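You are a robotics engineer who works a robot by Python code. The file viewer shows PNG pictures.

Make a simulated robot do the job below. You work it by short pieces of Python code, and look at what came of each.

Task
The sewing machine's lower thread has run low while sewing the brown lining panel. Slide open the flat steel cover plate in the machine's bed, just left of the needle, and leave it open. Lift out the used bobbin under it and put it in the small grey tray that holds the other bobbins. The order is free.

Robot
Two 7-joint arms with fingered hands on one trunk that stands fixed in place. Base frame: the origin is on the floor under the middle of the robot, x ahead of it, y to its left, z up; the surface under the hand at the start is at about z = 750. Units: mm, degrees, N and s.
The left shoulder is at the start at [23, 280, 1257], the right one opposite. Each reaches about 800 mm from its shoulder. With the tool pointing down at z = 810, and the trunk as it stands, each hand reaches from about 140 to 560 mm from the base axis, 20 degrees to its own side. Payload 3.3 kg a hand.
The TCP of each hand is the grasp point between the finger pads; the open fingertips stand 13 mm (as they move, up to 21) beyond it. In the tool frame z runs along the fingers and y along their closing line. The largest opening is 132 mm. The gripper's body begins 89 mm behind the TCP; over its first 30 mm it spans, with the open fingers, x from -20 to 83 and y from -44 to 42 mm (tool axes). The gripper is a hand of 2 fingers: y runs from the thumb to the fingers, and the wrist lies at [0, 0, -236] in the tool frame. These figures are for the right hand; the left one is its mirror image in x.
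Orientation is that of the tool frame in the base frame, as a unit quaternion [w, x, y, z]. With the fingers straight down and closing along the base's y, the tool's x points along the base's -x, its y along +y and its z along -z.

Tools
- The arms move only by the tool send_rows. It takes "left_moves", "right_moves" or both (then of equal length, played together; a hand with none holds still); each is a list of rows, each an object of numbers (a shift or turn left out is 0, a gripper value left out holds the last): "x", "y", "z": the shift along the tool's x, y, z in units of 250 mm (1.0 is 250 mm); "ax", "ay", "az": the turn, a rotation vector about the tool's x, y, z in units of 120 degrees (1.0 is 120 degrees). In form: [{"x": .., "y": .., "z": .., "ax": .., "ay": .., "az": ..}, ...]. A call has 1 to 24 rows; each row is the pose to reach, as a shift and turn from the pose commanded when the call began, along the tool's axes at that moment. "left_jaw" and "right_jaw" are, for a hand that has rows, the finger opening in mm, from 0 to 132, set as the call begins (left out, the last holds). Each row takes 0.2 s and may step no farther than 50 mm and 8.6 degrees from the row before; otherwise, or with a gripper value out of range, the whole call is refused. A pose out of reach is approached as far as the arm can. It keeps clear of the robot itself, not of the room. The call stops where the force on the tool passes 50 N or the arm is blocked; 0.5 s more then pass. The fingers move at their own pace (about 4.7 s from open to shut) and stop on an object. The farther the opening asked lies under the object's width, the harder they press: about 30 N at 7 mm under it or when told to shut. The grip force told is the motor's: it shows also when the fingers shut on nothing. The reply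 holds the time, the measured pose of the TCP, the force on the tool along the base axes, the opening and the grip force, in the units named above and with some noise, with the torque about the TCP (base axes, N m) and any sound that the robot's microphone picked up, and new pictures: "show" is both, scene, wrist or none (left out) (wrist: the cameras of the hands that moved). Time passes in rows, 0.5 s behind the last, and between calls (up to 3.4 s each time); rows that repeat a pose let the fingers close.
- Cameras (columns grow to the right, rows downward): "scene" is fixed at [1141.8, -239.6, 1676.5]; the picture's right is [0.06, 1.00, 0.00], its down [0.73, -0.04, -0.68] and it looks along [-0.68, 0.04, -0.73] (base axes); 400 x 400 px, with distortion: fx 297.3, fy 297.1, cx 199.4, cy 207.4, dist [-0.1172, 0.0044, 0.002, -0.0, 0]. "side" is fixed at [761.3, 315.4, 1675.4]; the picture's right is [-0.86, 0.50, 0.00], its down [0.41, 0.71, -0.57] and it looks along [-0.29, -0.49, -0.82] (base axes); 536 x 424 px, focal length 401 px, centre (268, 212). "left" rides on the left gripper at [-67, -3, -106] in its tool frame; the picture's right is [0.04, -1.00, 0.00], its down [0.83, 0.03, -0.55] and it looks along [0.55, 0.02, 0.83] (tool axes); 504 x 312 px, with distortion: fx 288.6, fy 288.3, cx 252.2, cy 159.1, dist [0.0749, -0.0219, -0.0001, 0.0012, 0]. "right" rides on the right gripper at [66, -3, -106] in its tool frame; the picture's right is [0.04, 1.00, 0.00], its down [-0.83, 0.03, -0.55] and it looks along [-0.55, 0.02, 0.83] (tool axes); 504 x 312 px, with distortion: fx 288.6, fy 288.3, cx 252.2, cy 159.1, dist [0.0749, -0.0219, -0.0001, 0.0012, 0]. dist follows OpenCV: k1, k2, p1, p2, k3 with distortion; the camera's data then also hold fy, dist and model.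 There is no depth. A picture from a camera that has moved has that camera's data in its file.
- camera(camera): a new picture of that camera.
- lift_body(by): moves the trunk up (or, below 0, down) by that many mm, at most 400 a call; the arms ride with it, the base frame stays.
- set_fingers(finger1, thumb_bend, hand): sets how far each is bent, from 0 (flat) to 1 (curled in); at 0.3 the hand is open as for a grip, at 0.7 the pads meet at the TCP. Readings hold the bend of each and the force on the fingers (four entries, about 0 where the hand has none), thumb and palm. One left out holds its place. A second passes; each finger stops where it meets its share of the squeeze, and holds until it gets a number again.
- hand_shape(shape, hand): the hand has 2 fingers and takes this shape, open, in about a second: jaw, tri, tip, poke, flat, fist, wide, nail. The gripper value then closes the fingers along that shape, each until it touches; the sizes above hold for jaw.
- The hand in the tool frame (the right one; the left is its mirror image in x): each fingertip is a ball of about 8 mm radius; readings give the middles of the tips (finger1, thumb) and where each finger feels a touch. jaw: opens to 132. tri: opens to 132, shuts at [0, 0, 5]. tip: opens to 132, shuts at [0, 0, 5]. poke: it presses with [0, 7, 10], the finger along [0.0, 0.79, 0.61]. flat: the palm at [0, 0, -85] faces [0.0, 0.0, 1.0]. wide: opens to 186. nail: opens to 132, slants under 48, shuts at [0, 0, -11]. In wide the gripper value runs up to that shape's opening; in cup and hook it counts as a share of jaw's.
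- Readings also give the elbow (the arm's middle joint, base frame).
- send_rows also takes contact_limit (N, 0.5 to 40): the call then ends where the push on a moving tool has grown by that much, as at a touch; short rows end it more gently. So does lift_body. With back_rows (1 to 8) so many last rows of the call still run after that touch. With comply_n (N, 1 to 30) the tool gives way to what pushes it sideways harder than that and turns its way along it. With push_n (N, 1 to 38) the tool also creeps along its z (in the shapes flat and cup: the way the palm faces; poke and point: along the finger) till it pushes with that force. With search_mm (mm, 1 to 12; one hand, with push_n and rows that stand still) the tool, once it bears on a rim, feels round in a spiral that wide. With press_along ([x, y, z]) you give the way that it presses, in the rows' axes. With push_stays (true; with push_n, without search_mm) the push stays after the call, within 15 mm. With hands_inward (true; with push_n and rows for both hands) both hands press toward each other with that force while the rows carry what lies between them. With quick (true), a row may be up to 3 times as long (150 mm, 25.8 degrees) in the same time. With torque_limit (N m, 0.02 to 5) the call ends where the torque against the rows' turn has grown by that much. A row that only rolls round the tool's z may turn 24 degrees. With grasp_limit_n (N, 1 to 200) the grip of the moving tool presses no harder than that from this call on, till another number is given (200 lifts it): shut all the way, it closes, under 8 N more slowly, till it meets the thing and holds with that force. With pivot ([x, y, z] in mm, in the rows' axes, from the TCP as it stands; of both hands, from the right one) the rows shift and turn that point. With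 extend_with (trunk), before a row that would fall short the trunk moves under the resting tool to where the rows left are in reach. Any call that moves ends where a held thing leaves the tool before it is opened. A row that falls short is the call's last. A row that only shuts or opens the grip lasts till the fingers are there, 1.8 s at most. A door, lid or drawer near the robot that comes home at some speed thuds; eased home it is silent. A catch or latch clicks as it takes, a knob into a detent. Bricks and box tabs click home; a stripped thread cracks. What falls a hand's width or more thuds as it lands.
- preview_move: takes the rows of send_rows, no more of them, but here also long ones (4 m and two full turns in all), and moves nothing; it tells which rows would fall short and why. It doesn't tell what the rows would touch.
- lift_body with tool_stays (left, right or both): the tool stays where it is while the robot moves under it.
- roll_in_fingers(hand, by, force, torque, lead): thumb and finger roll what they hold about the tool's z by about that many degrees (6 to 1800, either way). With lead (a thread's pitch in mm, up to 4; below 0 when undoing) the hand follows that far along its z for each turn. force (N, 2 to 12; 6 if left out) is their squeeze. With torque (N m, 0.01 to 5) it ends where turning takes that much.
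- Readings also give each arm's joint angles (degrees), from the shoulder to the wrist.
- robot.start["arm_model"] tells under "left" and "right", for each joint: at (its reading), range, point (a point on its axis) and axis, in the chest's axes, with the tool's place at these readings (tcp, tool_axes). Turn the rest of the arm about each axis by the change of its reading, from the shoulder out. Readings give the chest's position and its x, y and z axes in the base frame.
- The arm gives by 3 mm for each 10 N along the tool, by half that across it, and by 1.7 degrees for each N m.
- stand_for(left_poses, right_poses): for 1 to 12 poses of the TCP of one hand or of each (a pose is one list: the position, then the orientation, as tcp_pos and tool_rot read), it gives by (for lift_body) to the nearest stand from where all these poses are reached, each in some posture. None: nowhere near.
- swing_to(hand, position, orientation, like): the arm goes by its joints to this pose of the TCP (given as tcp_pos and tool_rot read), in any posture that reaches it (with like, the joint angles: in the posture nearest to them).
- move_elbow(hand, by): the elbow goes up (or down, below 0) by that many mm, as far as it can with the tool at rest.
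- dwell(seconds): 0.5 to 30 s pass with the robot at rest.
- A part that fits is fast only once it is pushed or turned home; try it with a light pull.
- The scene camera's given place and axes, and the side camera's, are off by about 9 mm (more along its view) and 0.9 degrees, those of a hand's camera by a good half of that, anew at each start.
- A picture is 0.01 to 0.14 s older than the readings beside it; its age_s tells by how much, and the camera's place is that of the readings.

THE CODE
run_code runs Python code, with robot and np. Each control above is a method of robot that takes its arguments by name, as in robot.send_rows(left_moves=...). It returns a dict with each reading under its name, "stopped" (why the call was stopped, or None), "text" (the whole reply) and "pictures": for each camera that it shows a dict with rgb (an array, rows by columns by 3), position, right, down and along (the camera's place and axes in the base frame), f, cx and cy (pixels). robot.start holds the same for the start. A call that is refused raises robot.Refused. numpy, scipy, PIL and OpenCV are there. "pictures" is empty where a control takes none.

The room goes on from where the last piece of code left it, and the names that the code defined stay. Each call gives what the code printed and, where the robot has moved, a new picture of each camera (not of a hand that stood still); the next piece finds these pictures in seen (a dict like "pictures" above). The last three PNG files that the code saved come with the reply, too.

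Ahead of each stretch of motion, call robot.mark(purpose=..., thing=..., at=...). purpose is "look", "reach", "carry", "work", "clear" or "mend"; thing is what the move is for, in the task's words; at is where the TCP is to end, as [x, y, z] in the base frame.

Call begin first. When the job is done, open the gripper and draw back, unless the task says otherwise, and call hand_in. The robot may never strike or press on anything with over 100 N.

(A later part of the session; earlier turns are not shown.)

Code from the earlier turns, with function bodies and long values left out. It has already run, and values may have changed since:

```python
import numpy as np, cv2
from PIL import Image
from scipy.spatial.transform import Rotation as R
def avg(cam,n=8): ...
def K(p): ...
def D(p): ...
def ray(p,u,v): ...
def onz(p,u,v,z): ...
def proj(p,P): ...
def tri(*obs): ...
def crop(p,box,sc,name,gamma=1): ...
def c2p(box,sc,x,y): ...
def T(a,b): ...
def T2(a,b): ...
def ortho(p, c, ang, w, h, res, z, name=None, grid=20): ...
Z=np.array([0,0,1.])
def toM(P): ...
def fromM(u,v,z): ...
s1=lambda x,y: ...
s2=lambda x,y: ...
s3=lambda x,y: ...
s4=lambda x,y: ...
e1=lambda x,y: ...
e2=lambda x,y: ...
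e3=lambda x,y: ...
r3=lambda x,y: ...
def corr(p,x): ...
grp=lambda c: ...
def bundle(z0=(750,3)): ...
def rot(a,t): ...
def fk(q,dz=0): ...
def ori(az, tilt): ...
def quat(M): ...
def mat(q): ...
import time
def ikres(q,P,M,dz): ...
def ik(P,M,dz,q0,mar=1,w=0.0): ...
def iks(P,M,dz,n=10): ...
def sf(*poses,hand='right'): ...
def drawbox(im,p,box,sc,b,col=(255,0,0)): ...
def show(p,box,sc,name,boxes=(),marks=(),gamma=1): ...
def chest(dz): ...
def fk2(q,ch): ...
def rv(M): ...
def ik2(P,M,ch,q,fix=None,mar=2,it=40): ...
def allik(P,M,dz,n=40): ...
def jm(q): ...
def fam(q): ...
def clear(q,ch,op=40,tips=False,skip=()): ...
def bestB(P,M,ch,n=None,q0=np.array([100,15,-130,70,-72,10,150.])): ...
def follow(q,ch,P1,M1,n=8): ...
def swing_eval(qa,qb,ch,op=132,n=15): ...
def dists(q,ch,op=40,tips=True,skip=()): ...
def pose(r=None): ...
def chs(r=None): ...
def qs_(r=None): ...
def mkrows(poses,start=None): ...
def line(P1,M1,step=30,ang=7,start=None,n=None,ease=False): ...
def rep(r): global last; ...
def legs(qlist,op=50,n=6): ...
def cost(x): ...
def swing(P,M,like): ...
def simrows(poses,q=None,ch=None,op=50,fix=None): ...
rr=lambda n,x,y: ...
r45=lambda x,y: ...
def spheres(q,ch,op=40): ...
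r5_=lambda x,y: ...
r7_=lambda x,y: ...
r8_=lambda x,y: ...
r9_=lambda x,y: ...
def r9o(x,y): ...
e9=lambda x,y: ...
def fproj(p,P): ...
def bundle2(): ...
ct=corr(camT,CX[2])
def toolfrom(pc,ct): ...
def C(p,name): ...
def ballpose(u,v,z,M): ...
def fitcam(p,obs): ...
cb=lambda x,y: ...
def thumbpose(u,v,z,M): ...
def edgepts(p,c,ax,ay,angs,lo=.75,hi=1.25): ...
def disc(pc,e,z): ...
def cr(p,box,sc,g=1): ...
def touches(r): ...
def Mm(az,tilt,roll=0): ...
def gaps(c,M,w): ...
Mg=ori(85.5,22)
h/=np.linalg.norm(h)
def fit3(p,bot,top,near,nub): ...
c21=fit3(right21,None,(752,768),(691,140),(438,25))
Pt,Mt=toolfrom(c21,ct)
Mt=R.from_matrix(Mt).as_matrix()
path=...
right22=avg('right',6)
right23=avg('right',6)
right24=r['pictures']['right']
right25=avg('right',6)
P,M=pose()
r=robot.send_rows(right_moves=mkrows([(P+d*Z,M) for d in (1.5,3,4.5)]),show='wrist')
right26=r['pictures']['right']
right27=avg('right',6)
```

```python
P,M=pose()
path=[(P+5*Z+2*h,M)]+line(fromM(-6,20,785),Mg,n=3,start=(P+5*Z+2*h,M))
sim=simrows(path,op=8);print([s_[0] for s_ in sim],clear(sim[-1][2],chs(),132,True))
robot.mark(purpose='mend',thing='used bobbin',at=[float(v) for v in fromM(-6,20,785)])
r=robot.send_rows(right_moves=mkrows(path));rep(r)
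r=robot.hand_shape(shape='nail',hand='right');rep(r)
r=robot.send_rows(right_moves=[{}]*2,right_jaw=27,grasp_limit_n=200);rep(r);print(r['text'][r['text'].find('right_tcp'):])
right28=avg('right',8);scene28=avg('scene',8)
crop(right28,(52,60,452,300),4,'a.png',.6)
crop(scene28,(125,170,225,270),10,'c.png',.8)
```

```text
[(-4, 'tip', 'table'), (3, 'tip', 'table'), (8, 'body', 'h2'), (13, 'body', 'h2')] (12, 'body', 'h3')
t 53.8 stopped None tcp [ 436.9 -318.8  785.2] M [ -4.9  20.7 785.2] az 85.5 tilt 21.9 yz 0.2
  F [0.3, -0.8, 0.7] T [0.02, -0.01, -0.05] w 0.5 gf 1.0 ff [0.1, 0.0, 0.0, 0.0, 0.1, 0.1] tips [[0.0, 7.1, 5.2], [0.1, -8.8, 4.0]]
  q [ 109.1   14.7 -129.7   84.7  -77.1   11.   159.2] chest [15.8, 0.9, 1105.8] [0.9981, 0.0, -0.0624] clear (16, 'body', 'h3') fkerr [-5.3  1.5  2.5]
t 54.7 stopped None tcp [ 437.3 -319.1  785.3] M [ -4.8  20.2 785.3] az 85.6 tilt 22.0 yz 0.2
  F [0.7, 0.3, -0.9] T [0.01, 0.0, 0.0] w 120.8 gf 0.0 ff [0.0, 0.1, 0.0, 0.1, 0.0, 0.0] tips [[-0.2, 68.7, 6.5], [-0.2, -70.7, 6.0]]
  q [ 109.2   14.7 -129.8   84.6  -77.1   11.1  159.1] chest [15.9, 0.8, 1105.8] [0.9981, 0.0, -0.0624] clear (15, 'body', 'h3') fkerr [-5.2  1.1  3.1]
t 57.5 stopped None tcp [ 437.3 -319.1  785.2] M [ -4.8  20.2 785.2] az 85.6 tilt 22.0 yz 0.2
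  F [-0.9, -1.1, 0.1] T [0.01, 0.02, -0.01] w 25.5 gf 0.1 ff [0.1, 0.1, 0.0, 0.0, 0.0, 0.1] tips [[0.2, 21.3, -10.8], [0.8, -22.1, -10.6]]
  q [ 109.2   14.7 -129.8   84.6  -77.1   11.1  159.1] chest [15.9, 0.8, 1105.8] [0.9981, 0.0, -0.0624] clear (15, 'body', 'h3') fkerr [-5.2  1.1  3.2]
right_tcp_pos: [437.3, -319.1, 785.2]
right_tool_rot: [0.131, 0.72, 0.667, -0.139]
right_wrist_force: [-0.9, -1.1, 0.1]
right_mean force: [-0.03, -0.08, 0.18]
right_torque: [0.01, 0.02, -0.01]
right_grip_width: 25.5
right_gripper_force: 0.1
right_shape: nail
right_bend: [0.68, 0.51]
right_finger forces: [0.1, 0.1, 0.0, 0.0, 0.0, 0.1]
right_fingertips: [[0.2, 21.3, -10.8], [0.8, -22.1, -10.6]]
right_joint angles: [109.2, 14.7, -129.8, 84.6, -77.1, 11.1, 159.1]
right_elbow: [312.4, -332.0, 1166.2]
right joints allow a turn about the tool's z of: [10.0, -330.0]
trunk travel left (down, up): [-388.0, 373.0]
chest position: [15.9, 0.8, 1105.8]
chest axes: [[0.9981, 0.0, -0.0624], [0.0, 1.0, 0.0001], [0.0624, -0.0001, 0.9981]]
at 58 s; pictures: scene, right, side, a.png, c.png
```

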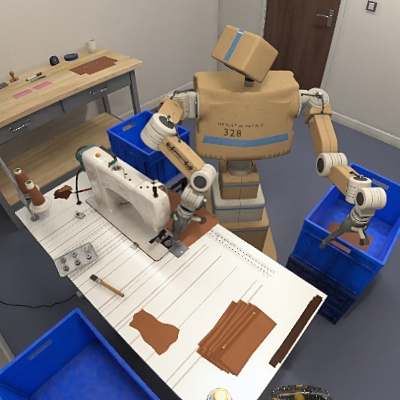

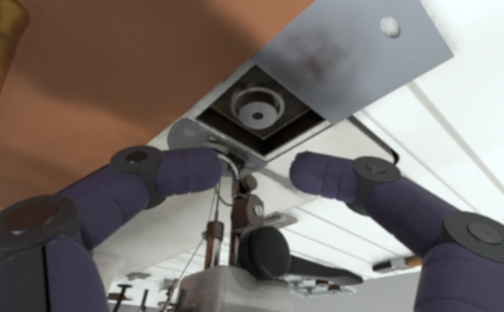

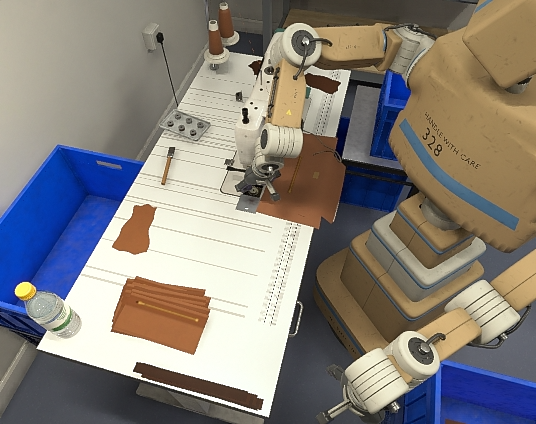

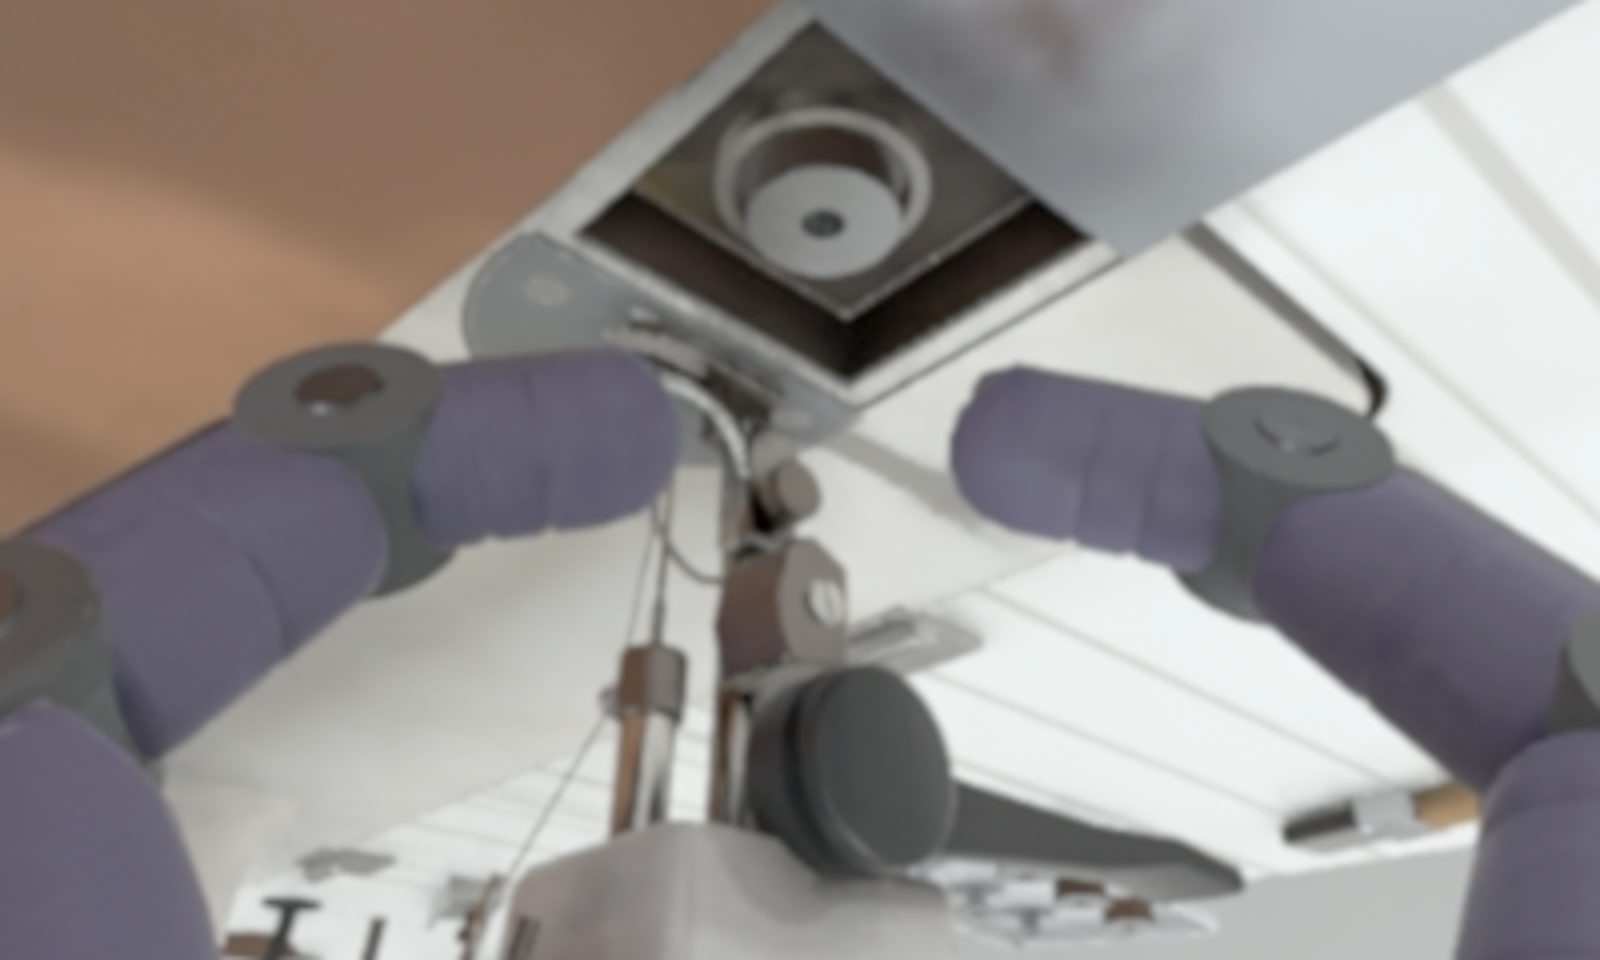

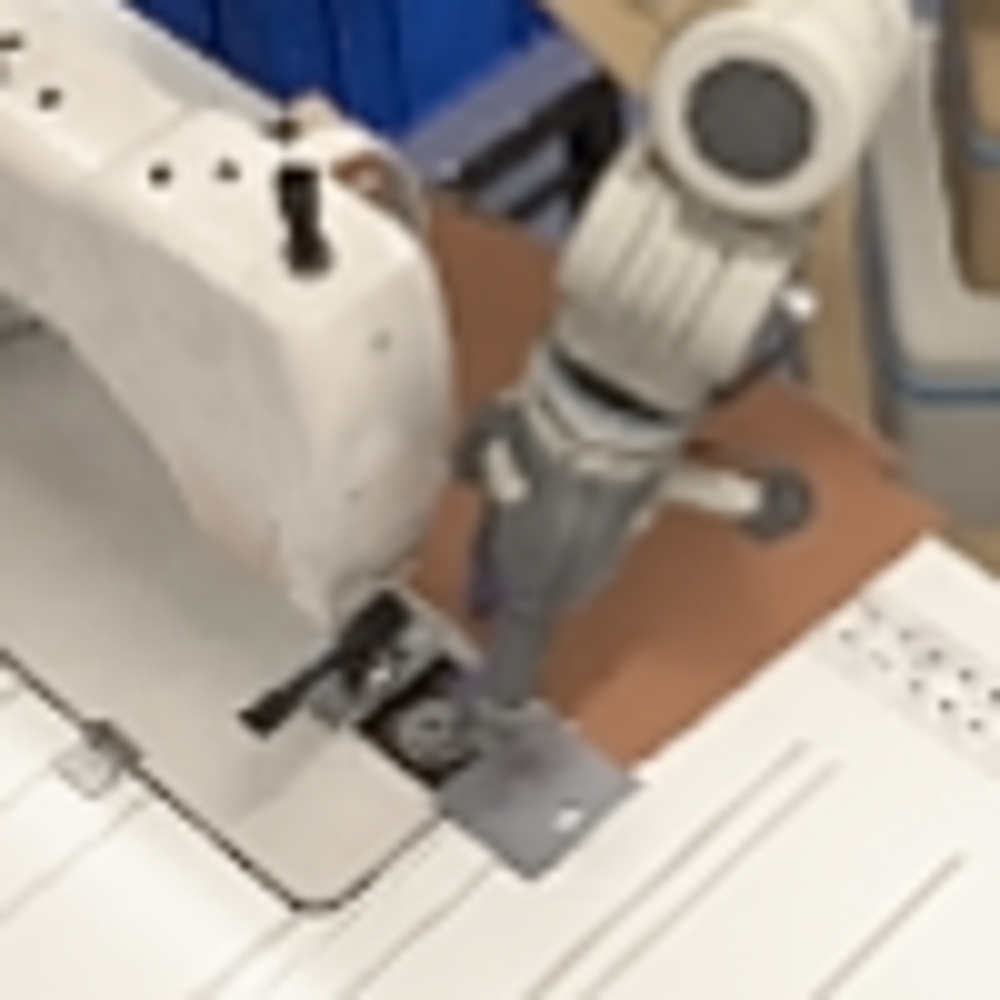

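```python
def simflip(traj,T,mu_p=.6,mu_e=.3,waist=0.,off=(0,0,0),roll=8,kp=1.0,b0=(0,0),log=.2,ringh=4.):
    # units mm, s, N ; x = push direction, origin ring centre on the floor. traj(t)->(mid x, mid z, gap, roll)
    Rb,H=10.4,4.2;m=4e-6;Ib=m*np.array([Rb**2/4+H*H/3]*2+[Rb**2/2]);dt=1.5e-4
    a=np.linspace(0,2*np.pi,24,endpoint=False);cs=np.stack([np.cos(a),np.sin(a)],1)
    rim=np.vstack([np.c_[Rb*cs,np.full(24,s*H)] for s in (-1,1)])
    a=np.linspace(0,2*np.pi,36,endpoint=False);cs=np.stack([np.cos(a),np.sin(a)],1)
    ring=np.vstack([np.c_[r_*cs,np.full(36,ringh)] for r_ in (12.,14.2)])
    x=np.array([b0[0],b0[1],H]);Rm=np.eye(3);v=np.zeros(3);w=np.zeros(3);br=np.zeros((48*2+72+2,3));out=[]
    k=np.r_[np.full(96+72,.8),kp,kp];mu=np.r_[np.full(96+72,mu_e),mu_p,mu_p]
    def box2(r,z,r0,r1,z0,z1):
        dr=np.maximum(r0-r,r-r1);dz=np.maximum(z0-z,z-z1);sr=np.where(r>(r0+r1)/2,1.,-1);sz=np.where(z>(z0+z1)/2,1.,-1)
        o=np.hypot(np.maximum(dr,0),np.maximum(dz,0));ins=o==0;oo=o+1e-9
        return np.where(ins,np.maximum(dr,dz),o),sr*np.where(ins,dr>dz,np.maximum(dr,0)/oo),sz*np.where(ins,dr<=dz,np.maximum(dz,0)/oo)
    def bsdf(P):
        q=(P-x)@Rm;r=np.hypot(q[:,0],q[:,1])+1e-9;z=abs(q[:,2]);d,nr,nz=box2(r,z,-99,Rb-waist,-99,H)
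        if waist:
            d2,nr2,nz2=box2(r,z,-99,Rb,H-1,H);s=d2<d;d=np.where(s,d2,d);nr=np.where(s,nr2,nr);nz=np.where(s,nz2,nz)
        return d,np.c_[nr*q[:,0]/r,nr*q[:,1]/r,nz*np.sign(q[:,2])]@Rm.T
    def balls(t):
        mx,mz,g,ro=traj(t);d=(g/2+8.2)*np.array([np.cos(np.radians(ro)),0,np.sin(np.radians(ro))]);c=np.array([mx,0,mz])+off;return np.array([c-d,c+d])
    Bp=balls(0);nl=0;fm=0;up=np.tile([0,0,1.],(48,1))
    for i in range(int(T/dt)):
        t=i*dt;B=balls(t);vB=(B-Bp)/dt;Bp=B
        Pr=rim@Rm.T+x;r=np.hypot(Pr[:,0],Pr[:,1]);d1,nr,nz=box2(r,Pr[:,2],12,14.2,-99,ringh)
        d2,n2=bsdf(np.vstack([ring,B]));Pb=B-n2[-2:]*d2[-2:,None];d2[-2:]-=8.
        d=np.r_[Pr[:,2],d1,d2];act=d<0;br[~act]=0
        n=np.vstack([up,np.c_[nr*Pr[:,0]/r,nr*Pr[:,1]/r,nz],-n2])[act];rr_=np.vstack([Pr,Pr,ring,Pb])[act]-x
        vo=np.zeros((170,3));vo[-2:]=vB
        W=np.array([[0,-w[2],w[1]],[w[2],0,-w[0]],[-w[1],w[0],0]]);vr=v+rr_@W.T-vo[act];vn=(vr*n).sum(1)
        c=4e-3/max(3,act.sum());N=np.maximum(0,-k[act]*d[act]-c*vn);vt=vr-vn[:,None]*n
        b=br[act]+vt*dt;b-=(b*n).sum(1)[:,None]*n;Ft=-.5*b-c*vt;ft=np.linalg.norm(Ft,axis=1)+1e-12;s=np.minimum(1,mu[act]*N/ft);Ft*=s[:,None];br[act]=b*s[:,None]
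        F=N[:,None]*n+Ft;A=rr_.T@F;tq=np.array([A[1,2]-A[2,1],A[2,0]-A[0,2],A[0,1]-A[1,0]])
        v+=dt*(F.sum(0)/m+[0,0,-9810]);w+=dt*(Rm@((Rm.T@tq)/Ib));x=x+v*dt;Rm=cv2.Rodrigues(w*dt)[0]@Rm;fm=max(fm,-kp*d[-2])
        if t>=nl: out.append((round(t,1),round(float(np.degrees(np.arccos(np.clip(Rm[2,2],-1,1))))),round(float(fm),1)));nl+=log;fm=0
    return out,x.round(1),Rm[:,2].round(2)
def mktraj(keys):
    ks=np.array(keys,float) # t, thumb x, thumb z, gap, roll
    hw=ks[:,3]/2+8.2;ks[:,1]+=hw*np.cos(np.radians(ks[:,4]));ks[:,2]+=hw*np.sin(np.radians(ks[:,4]))
    return lambda t:[np.interp(t,ks[:,0],ks[:,j]) for j in (1,2,3,4)]
keys=[(0,-18.5,11,22,8),(.15,-16,11.6,22,8),(.4,-14.7,13.8,22,8),(.6,-12,13.8,22,8),(1.1,-7.3,13.5,7,5),(1.3,-7.3,30,7,5)]
t=time.time()
for mu in (.3,.5,1.):
    for ws in (0,1.7):
        print(mu,ws,simflip(mktraj(keys),1.32,mu_p=mu,waist=ws,off=(0,.7,0),log=.1))
print(time.time()-t)
```

```text
0.3 0 ([(0.0, 0, 0.0), (0.1, 0, 0.0), (0.2, 0, 0.1), (0.3, 0, 0.1), (0.4, 0, 0.1), (0.5, 0, 0.8), (0.6, 0, 1.5), (0.7, 0, 1.9), (0.8, 1, 2.2), (0.9, 1, 2.4), (1.0, 1, 2.5), (1.1, 1, 2.6), (1.2, 0, 2.6), (1.3, 0, 0.0)], array([ 1.6, -0. ,  4.2]), array([-0., -0.,  1.]))
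0.3 1.7 ([(0.0, 0, 0.0), (0.1, 0, 0.0), (0.2, 1, 0.1), (0.3, 4, 0.2), (0.4, 7, 0.2), (0.5, 9, 1.1), (0.6, 21, 1.5), (0.7, 22, 1.1), (0.8, 23, 1.8), (0.9, 24, 2.5), (1.0, 25, 3.1), (1.1, 26, 3.7), (1.2, 41, 3.7), (1.3, 0, 0.1)], array([-0.4,  1.4,  4.2]), array([-0.,  0.,  1.]))
0.5 0 ([(0.0, 0, 0.0), (0.1, 0, 0.0), (0.2, 1, 0.2), (0.3, 4, 0.4), (0.4, 7, 0.6), (0.5, 8, 1.6), (0.6, 4, 2.3), (0.7, 0, 2.3), (0.8, 0, 2.2), (0.9, 1, 2.4), (1.0, 1, 2.5), (1.1, 1, 2.6), (1.2, 0, 2.6), (1.3, 0, 0.0)], array([ 1.5, -0. ,  4.2]), array([-0.,  0.,  1.]))
0.5 1.7 ([(0.0, 0, 0.0), (0.1, 0, 0.0), (0.2, 1, 0.1), (0.3, 4, 0.2), (0.4, 7, 0.2), (0.5, 9, 1.1), (0.6, 13, 1.8), (0.7, 15, 2.3), (0.8, 23, 2.8), (0.9, 24, 2.4), (1.0, 25, 3.1), (1.1, 26, 3.7), (1.2, 41, 3.7), (1.3, 0, 0.1)], array([-0.3,  1.3,  4.2]), array([-0.,  0.,  1.]))
1.0 0 ([(0.0, 0, 0.0), (0.1, 0, 0.0), (0.2, 1, 0.2), (0.3, 4, 0.4), (0.4, 7, 0.6), (0.5, 8, 1.6), (0.6, 4, 2.3), (0.7, 1, 2.3), (0.8, 0, 2.3), (0.9, 0, 2.5), (1.0, 1, 2.6), (1.1, 0, 2.7), (1.2, 0, 2.7), (1.3, 0, 0.0)], array([1.5, 0. , 4.2]), array([ 0., -0.,  1.]))
1.0 1.7 ([(0.0, 0, 0.0), (0.1, 0, 0.0), (0.2, 1, 0.1), (0.3, 4, 0.2), (0.4, 7, 0.2), (0.5, 9, 1.1), (0.6, 13, 1.8), (0.7, 15, 2.3), (0.8, 21, 2.8), (0.9, 24, 2.4), (1.0, 24, 3.1), (1.1, 26, 3.7), (1.2, 41, 3.7), (1.3, 0, 0.1)], array([-0.3,  1.2,  4.2]), array([ 0., -0.,  1.]))
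16.26584553718567
at 58 s; pictures: none, as the robot has not moved
```

```python
def gap(p,rows=(143,156)):
    a=p['rgb'].astype(float);return a
robot.mark(purpose='mend',thing='used bobbin',at=[float(v) for v in fromM(-18,9,751)])
r=robot.set_fingers(finger1=0.645,thumb_bend=0.645,hand='right');rep(r);print(r['right_shape'],r['right_bend'])
P,M=pose();Mg=ori(85,21.5)
path=line(fromM(-13.5,12,768),Mg,n=3)
r=robot.send_rows(right_moves=mkrows(path));rep(r);print(r['right_shape'],r['right_bend'])
right29=avg('right',8);crop(right29,(142,50,372,200),6,'a.png',.6)
```

```text
t 58.8 stopped None tcp [ 437.3 -319.1  785.2] M [ -4.8  20.2 785.2] az 85.6 tilt 22.0 yz 0.2
  F [-0.3, 0.0, 0.4] T [0.0, 0.02, -0.02] w 18.5 gf 0.0 ff [0.1, 0.0, 0.0, 0.1, 0.0, 0.0] tips [[0.3, 17.5, 4.9], [0.0, -15.2, 3.5]]
  q [ 109.2   14.7 -129.8   84.6  -77.1   11.1  159.1] chest [15.9, 0.8, 1105.8] [0.9981, 0.0, -0.0624] clear (15, 'body', 'h3') fkerr [-5.2  1.1  3.2]
fingers [0.64, 0.64]
t 59.8 stopped None tcp [ 436.7 -332.8  769.1] M [-14.9  11.  769.1] az 84.7 tilt 21.5 yz -0.1
  F [-0.3, -0.5, 0.4] T [0.02, 0.02, -0.01] w 21.1 gf 0.1 ff [0.0, 0.0, 0.0, 0.0, 0.0, 0.0] tips [[0.3, 17.5, 4.9], [-0.2, -17.1, 4.2]]
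  q [ 107.1   16.5 -130.8   83.5  -75.4    9.6  158. ] chest [16.0, 0.7, 1105.8] [0.998, 0.0, -0.0625] clear (2, 'body', 'h2') fkerr [-5.4  1.4  2.3]
fingers [0.64, 0.64]
at 60 s; pictures: scene, right, side, a.png
```

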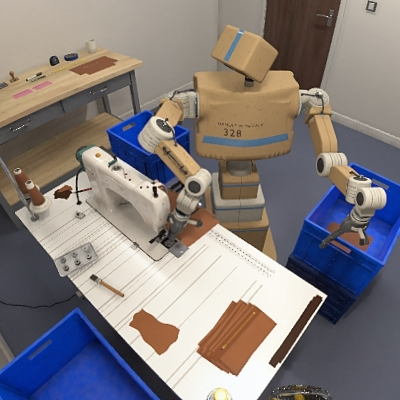

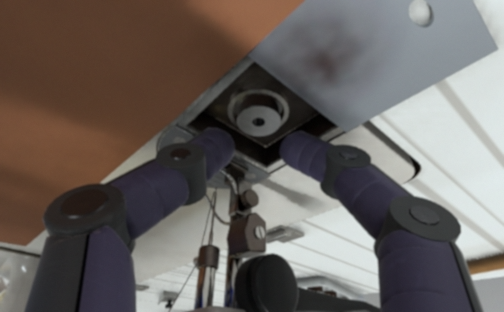

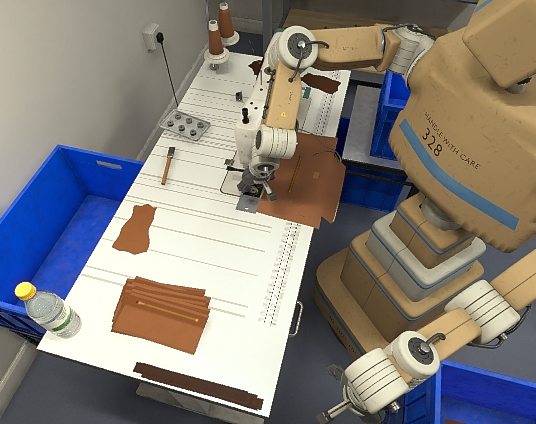

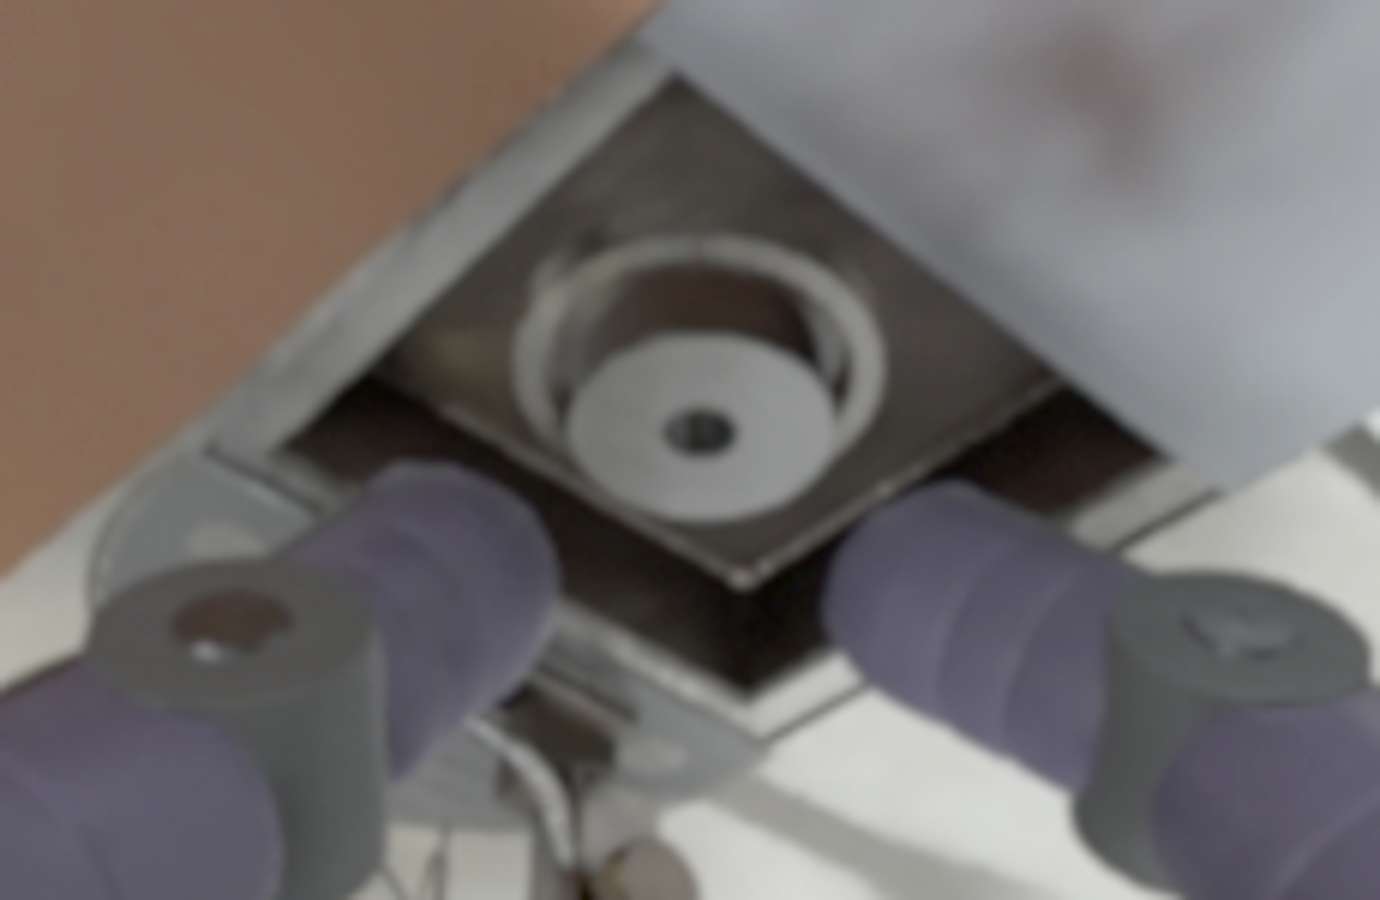

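```python
c29=fit3(right29,(742,586),(748,703),(676,70),(420,12))
e=edgepts(c29,cb(701,427),22,15.7,np.r_[0:360:6]);cc,rad,er=disc(c29,e,747)
Pt,Mt=toolfrom(c29,ct);Mt=R.from_matrix(Mt).as_matrix();print(toM(cc),rad,'tcp',toM(Pt))
h=Mg[:,0]*[1,1,0];h/=np.linalg.norm(h)
Pg=cc+0.3*h-0.2*Mg[:,1];Pg[2]=750.2;print('target',toM(Pg))
path=[(Pg+dz*Z+s*h,Mg) for dz,s in [(15,2),(11.5,1),(8.5,.3),(6,0),(4,0),(2.4,0),(1,0),(0,0)]]
r=robot.send_rows(right_moves=mkrows(path,start=(Pt,Mt)),contact_limit=12);rep(r);touches(r)
right30=avg('right',6)
r=robot.set_fingers(finger1=0.650,thumb_bend=0.650,hand='right');rep(r);touches(r)
right31=avg('right',6)
Image.fromarray(np.vstack([cr(right30,(200,105,320,175),10,.5),cr(right31,(200,105,320,175),10,.5)])).save('a.png')
```

```text
corr [ 0.42 -0.1  -0.07  0.07 -0.03  0.1 ] res [ 0.5  0.7 -0.7 -1.5 -0.5 -0.6  0.6  1. ]
[-17.3   7.2 747. ] 10.680173490295722 tcp [-14.6  10.2 768.9]
target [-17.2   7.6 750.2]
t 61.9 stopped None tcp [ 436.1 -336.2  752.3] M [-17.7   9.  752.3] az 84.5 tilt 21.5 yz 0.0
  F [-1.0, 0.0, 4.3] T [-0.01, 0.0, -0.04] w 20.4 gf 2.5 ff [3.6, 0.0, 0.1, 0.1, 1.7, 0.1] tips [[-0.1, 17.2, 5.8], [-0.2, -17.1, 4.2]]
  q [ 104.6   16.4 -131.3   81.6  -74.     8.   157.5] chest [16.9, -0.4, 1106.2] [0.9981, -0.0001, -0.0619] clear (2, 'body', 'h1') fkerr [-2.   0.7  2.6]
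  touch [[4.3, 29.8, -1.0], [3.5, -17.3, 13.4]] balls [array([ -8.5,  -5.7, 747. ]), array([-30. ,  21.1, 748.5])]
  touch M [array([  4.6, -11.2, 751.7]), array([-30. ,  21.2, 738.5])]
t 63.2 stopped None tcp [ 437.2 -336.   750.1] M [-16.8   8.3 750.1] az 84.7 tilt 21.6 yz 0.1
  F [0.8, -0.7, 3.9] T [-0.01, -0.07, 0.02] w 18.9 gf 2.2 ff [4.4, 0.0, 0.0, 0.0, 1.3, 0.0] tips [[0.4, 14.6, 3.0], [0.5, -18.2, 3.6]]
  q [ 104.5   16.4 -131.4   81.5  -73.9    8.   157.5] chest [17.2, -0.4, 1106.1] [0.9981, 0.0, -0.0622] clear (1, 'body', 'h1') fkerr [-3.   0.   3.7]
  touch [[4.6, 21.5, 1.9], [1.9, -12.9, 7.6]] balls [array([ -8.1,  -3.4, 747.2]), array([-29.1,  21.8, 746.5])]
  touch M [array([ -0.3,  -5.9, 746.7]), array([-25.9,  17.6, 742.3])]
at 63 s; pictures: scene, right, side, a.png
```

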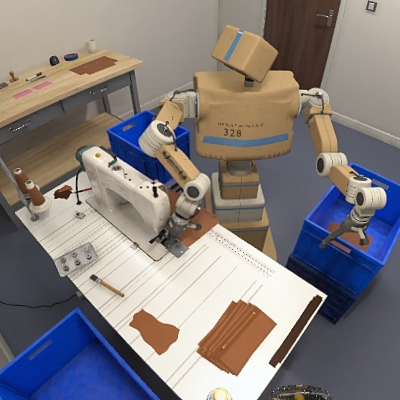

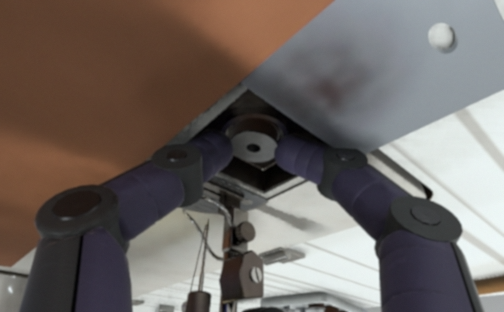

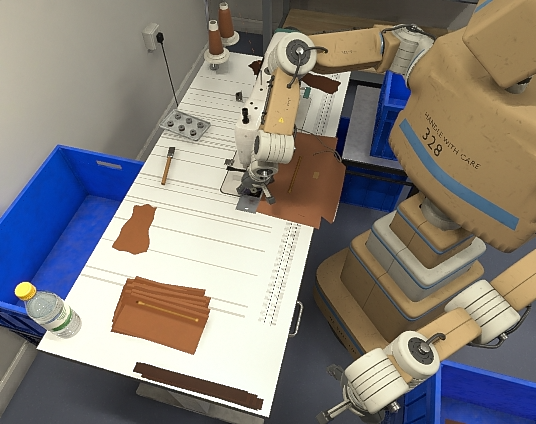

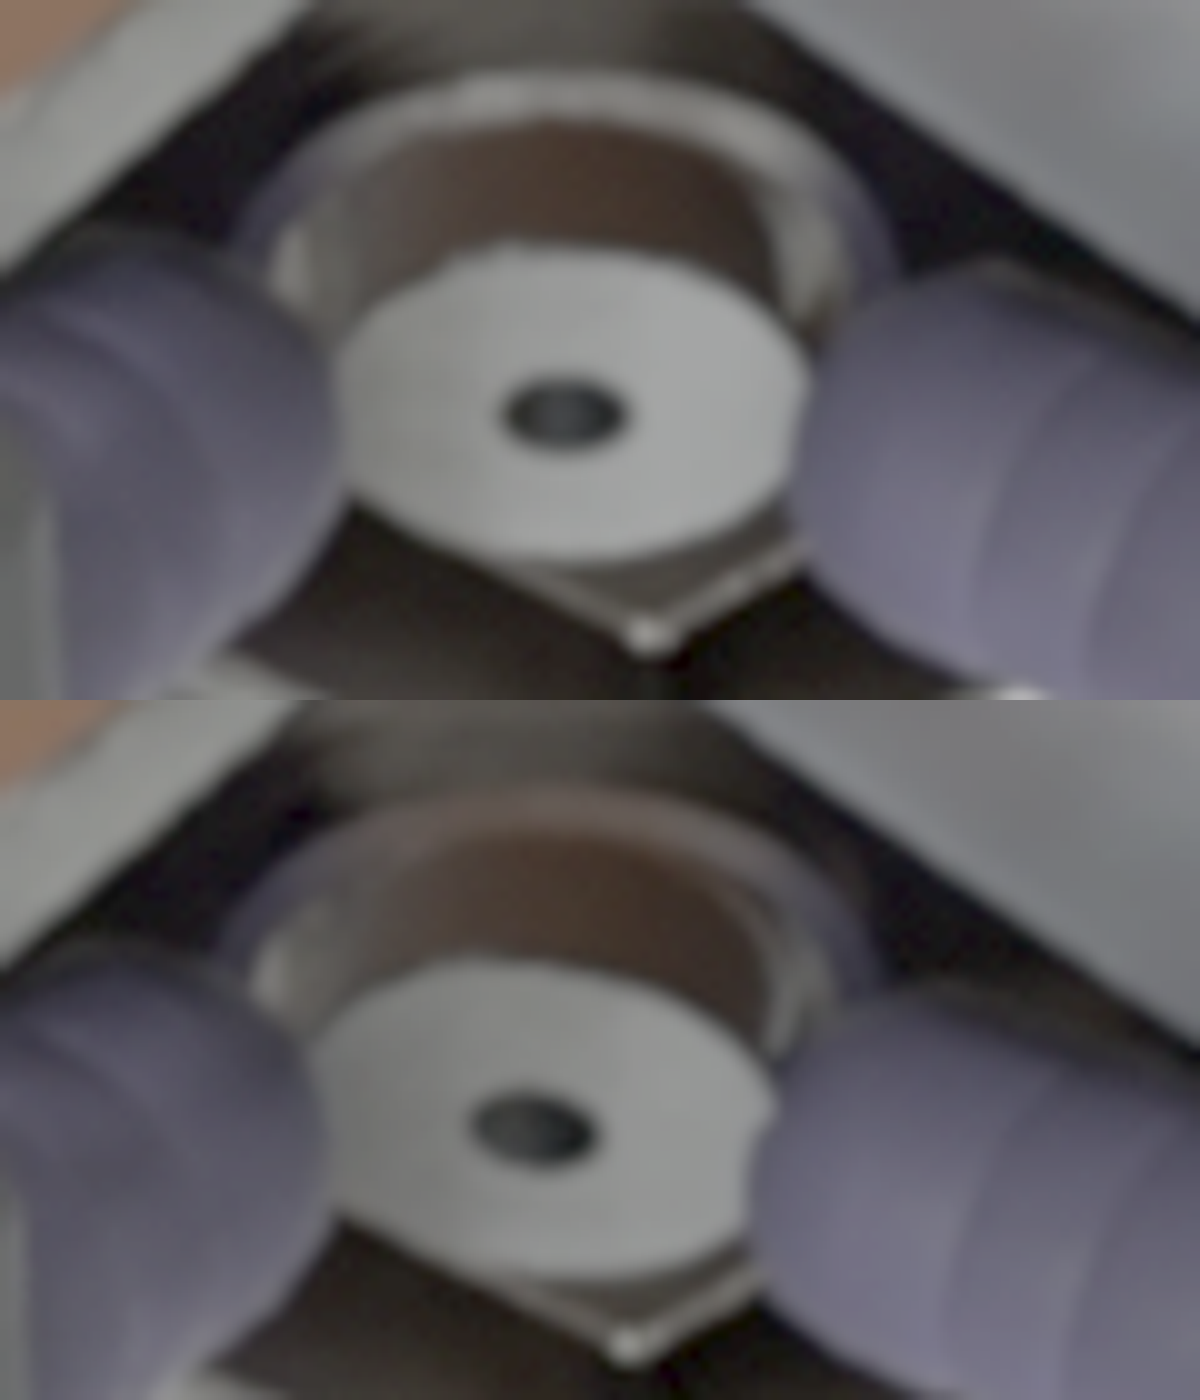

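```python
P,M=pose()
robot.mark(purpose='carry',thing='used bobbin',at=[float(v) for v in fromM(-209,-258,770)])
r=robot.send_rows(right_moves=mkrows([(P+d*Z,M) for d in (3,7)]),show='wrist');rep(r);touches(r);print(r['right_bend'])
right32=r['pictures']['right'];right33=avg('right',6)
Image.fromarray(np.vstack([cr(right32,(200,100,320,170),10,.5),cr(right33,(200,100,320,170),10,.5)])).save('a.png')
```

```text
t 64.1 stopped None tcp [ 438.2 -336.3  756. ] M [-16.3   7.4 756. ] az 84.9 tilt 21.5 yz 0.1
  F [0.1, 0.5, -0.5] T [-0.03, -0.03, 0.0] w 19.8 gf 0.0 ff [0.0, 0.0, 0.0, 0.0, 0.1, 0.0] tips [[-0.4, 12.8, 1.8], [-0.8, -22.0, 1.9]]
  q [ 105.3   16.7 -131.    82.2  -74.5    8.4  157.4] chest [17.4, -0.4, 1106.1] [0.998, 0.0001, -0.0625] clear (1, 'body', 'h2') fkerr [-4.6  0.9  3.6]
  touch None balls [array([ -8.9,  -3.1, 754.5]), array([-31.5,  23.4, 754.5])]
[0.68, 0.59]
at 64 s; pictures: scene, right, side, a.png
```

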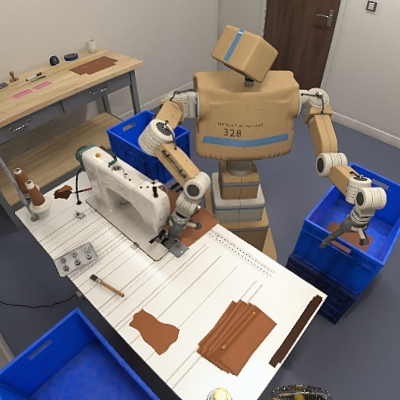

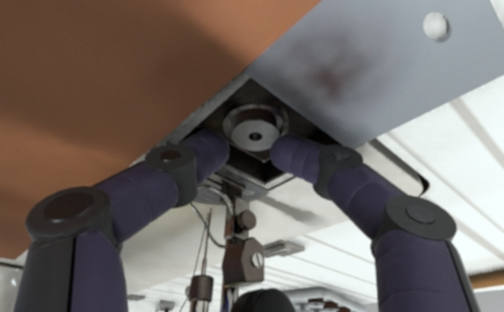

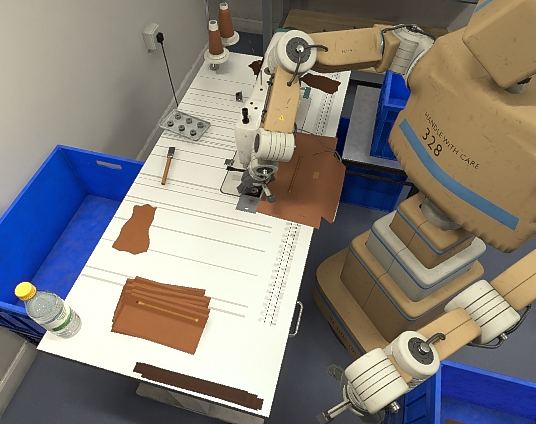

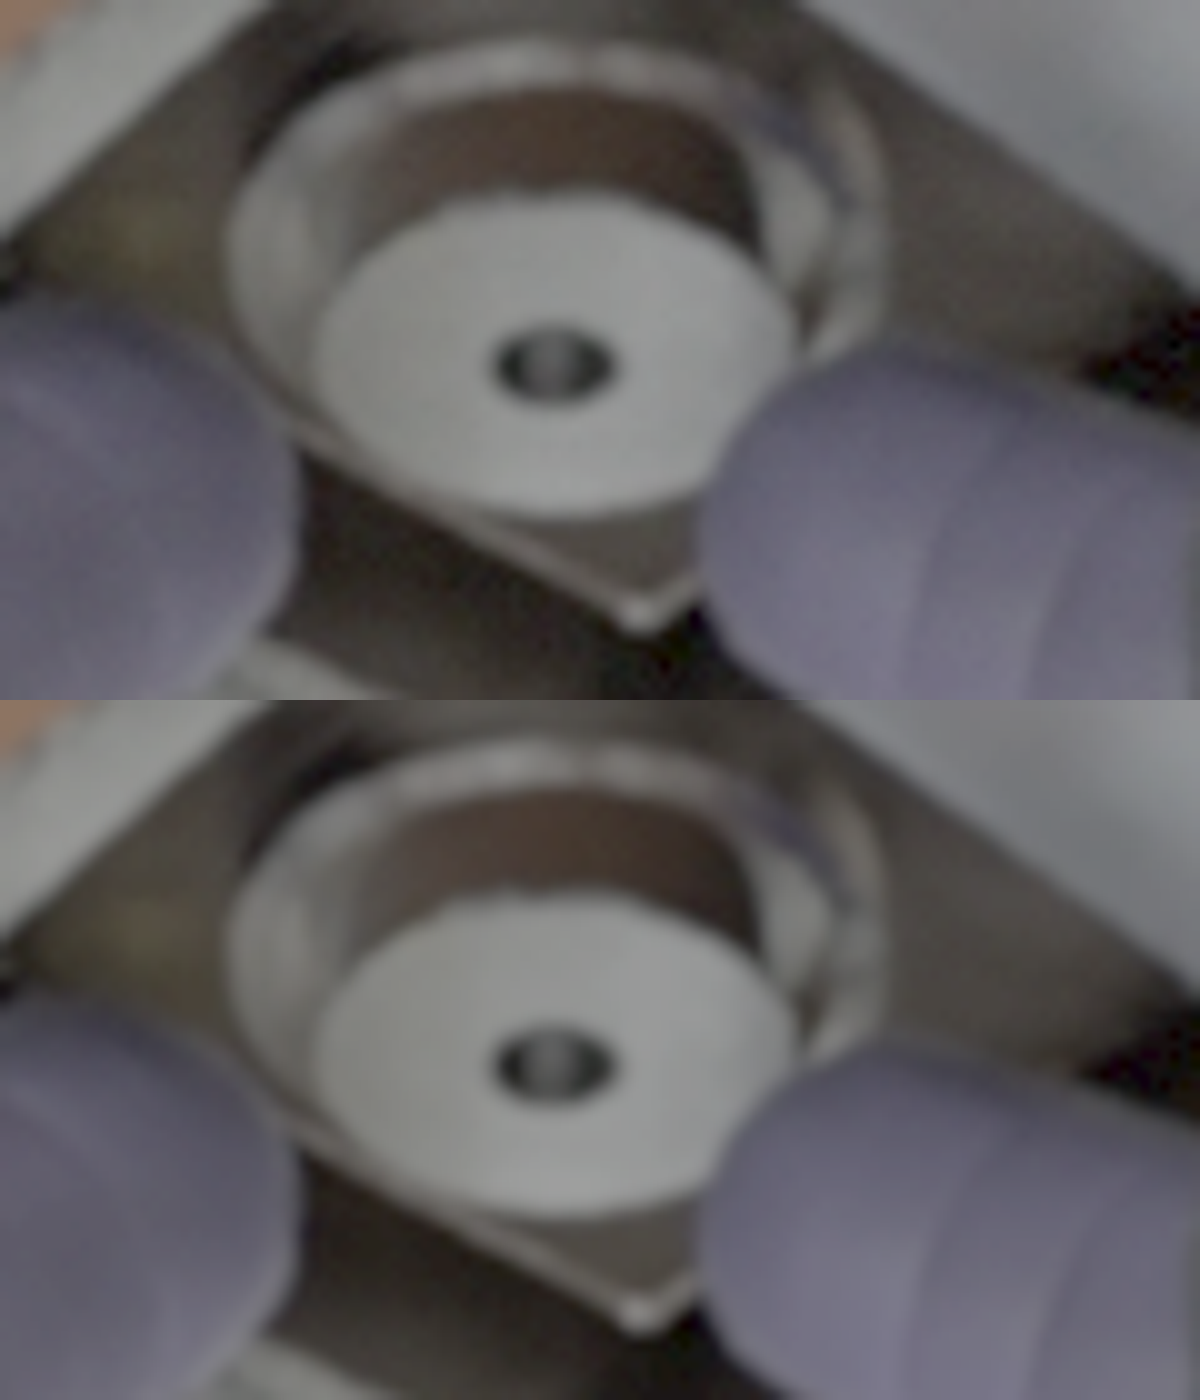

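```python
robot.mark(purpose='mend',thing='used bobbin',at=[float(v) for v in fromM(-18,9,751)])
r=robot.send_rows(right_moves=[{}],right_jaw=19,grasp_limit_n=5,show='wrist');rep(r);touches(r);print(r['right_shape'],r['right_bend'],r['pictures']['right']['age_s'])
right34=r['pictures']['right'];right35=avg('right',6)
Image.fromarray(np.vstack([cr(right34,(110,90,410,220),5,.5),cr(right35,(110,90,410,220),5,.5)])).save('a.png')
```

```text
t 66.0 stopped None tcp [ 437.7 -336.2  756.4] M [-16.6   7.8 756.4] az 84.9 tilt 21.5 yz 0.1
  F [-1.1, 0.3, 0.3] T [-0.08, 0.03, -0.04] w 19.4 gf 0.1 ff [0.1, 0.0, 0.0, 0.1, 0.0, 0.1] tips [[0.0, 16.2, -10.8], [-0.1, -18.2, -11.4]]
  q [ 105.3   16.7 -130.9   82.4  -74.6    8.3  157.5] chest [17.4, -0.4, 1106.1] [0.9981, 0.0, -0.0624] clear (2, 'body', 'h2') fkerr [-4.5  1.2  3.3]
  touch None balls [array([ -3.2,  -2. , 766.5]), array([-25.2,  24.5, 767. ])]
nail [0.71, 0.53] 0.041
at 66 s; pictures: scene, side, a.png
```

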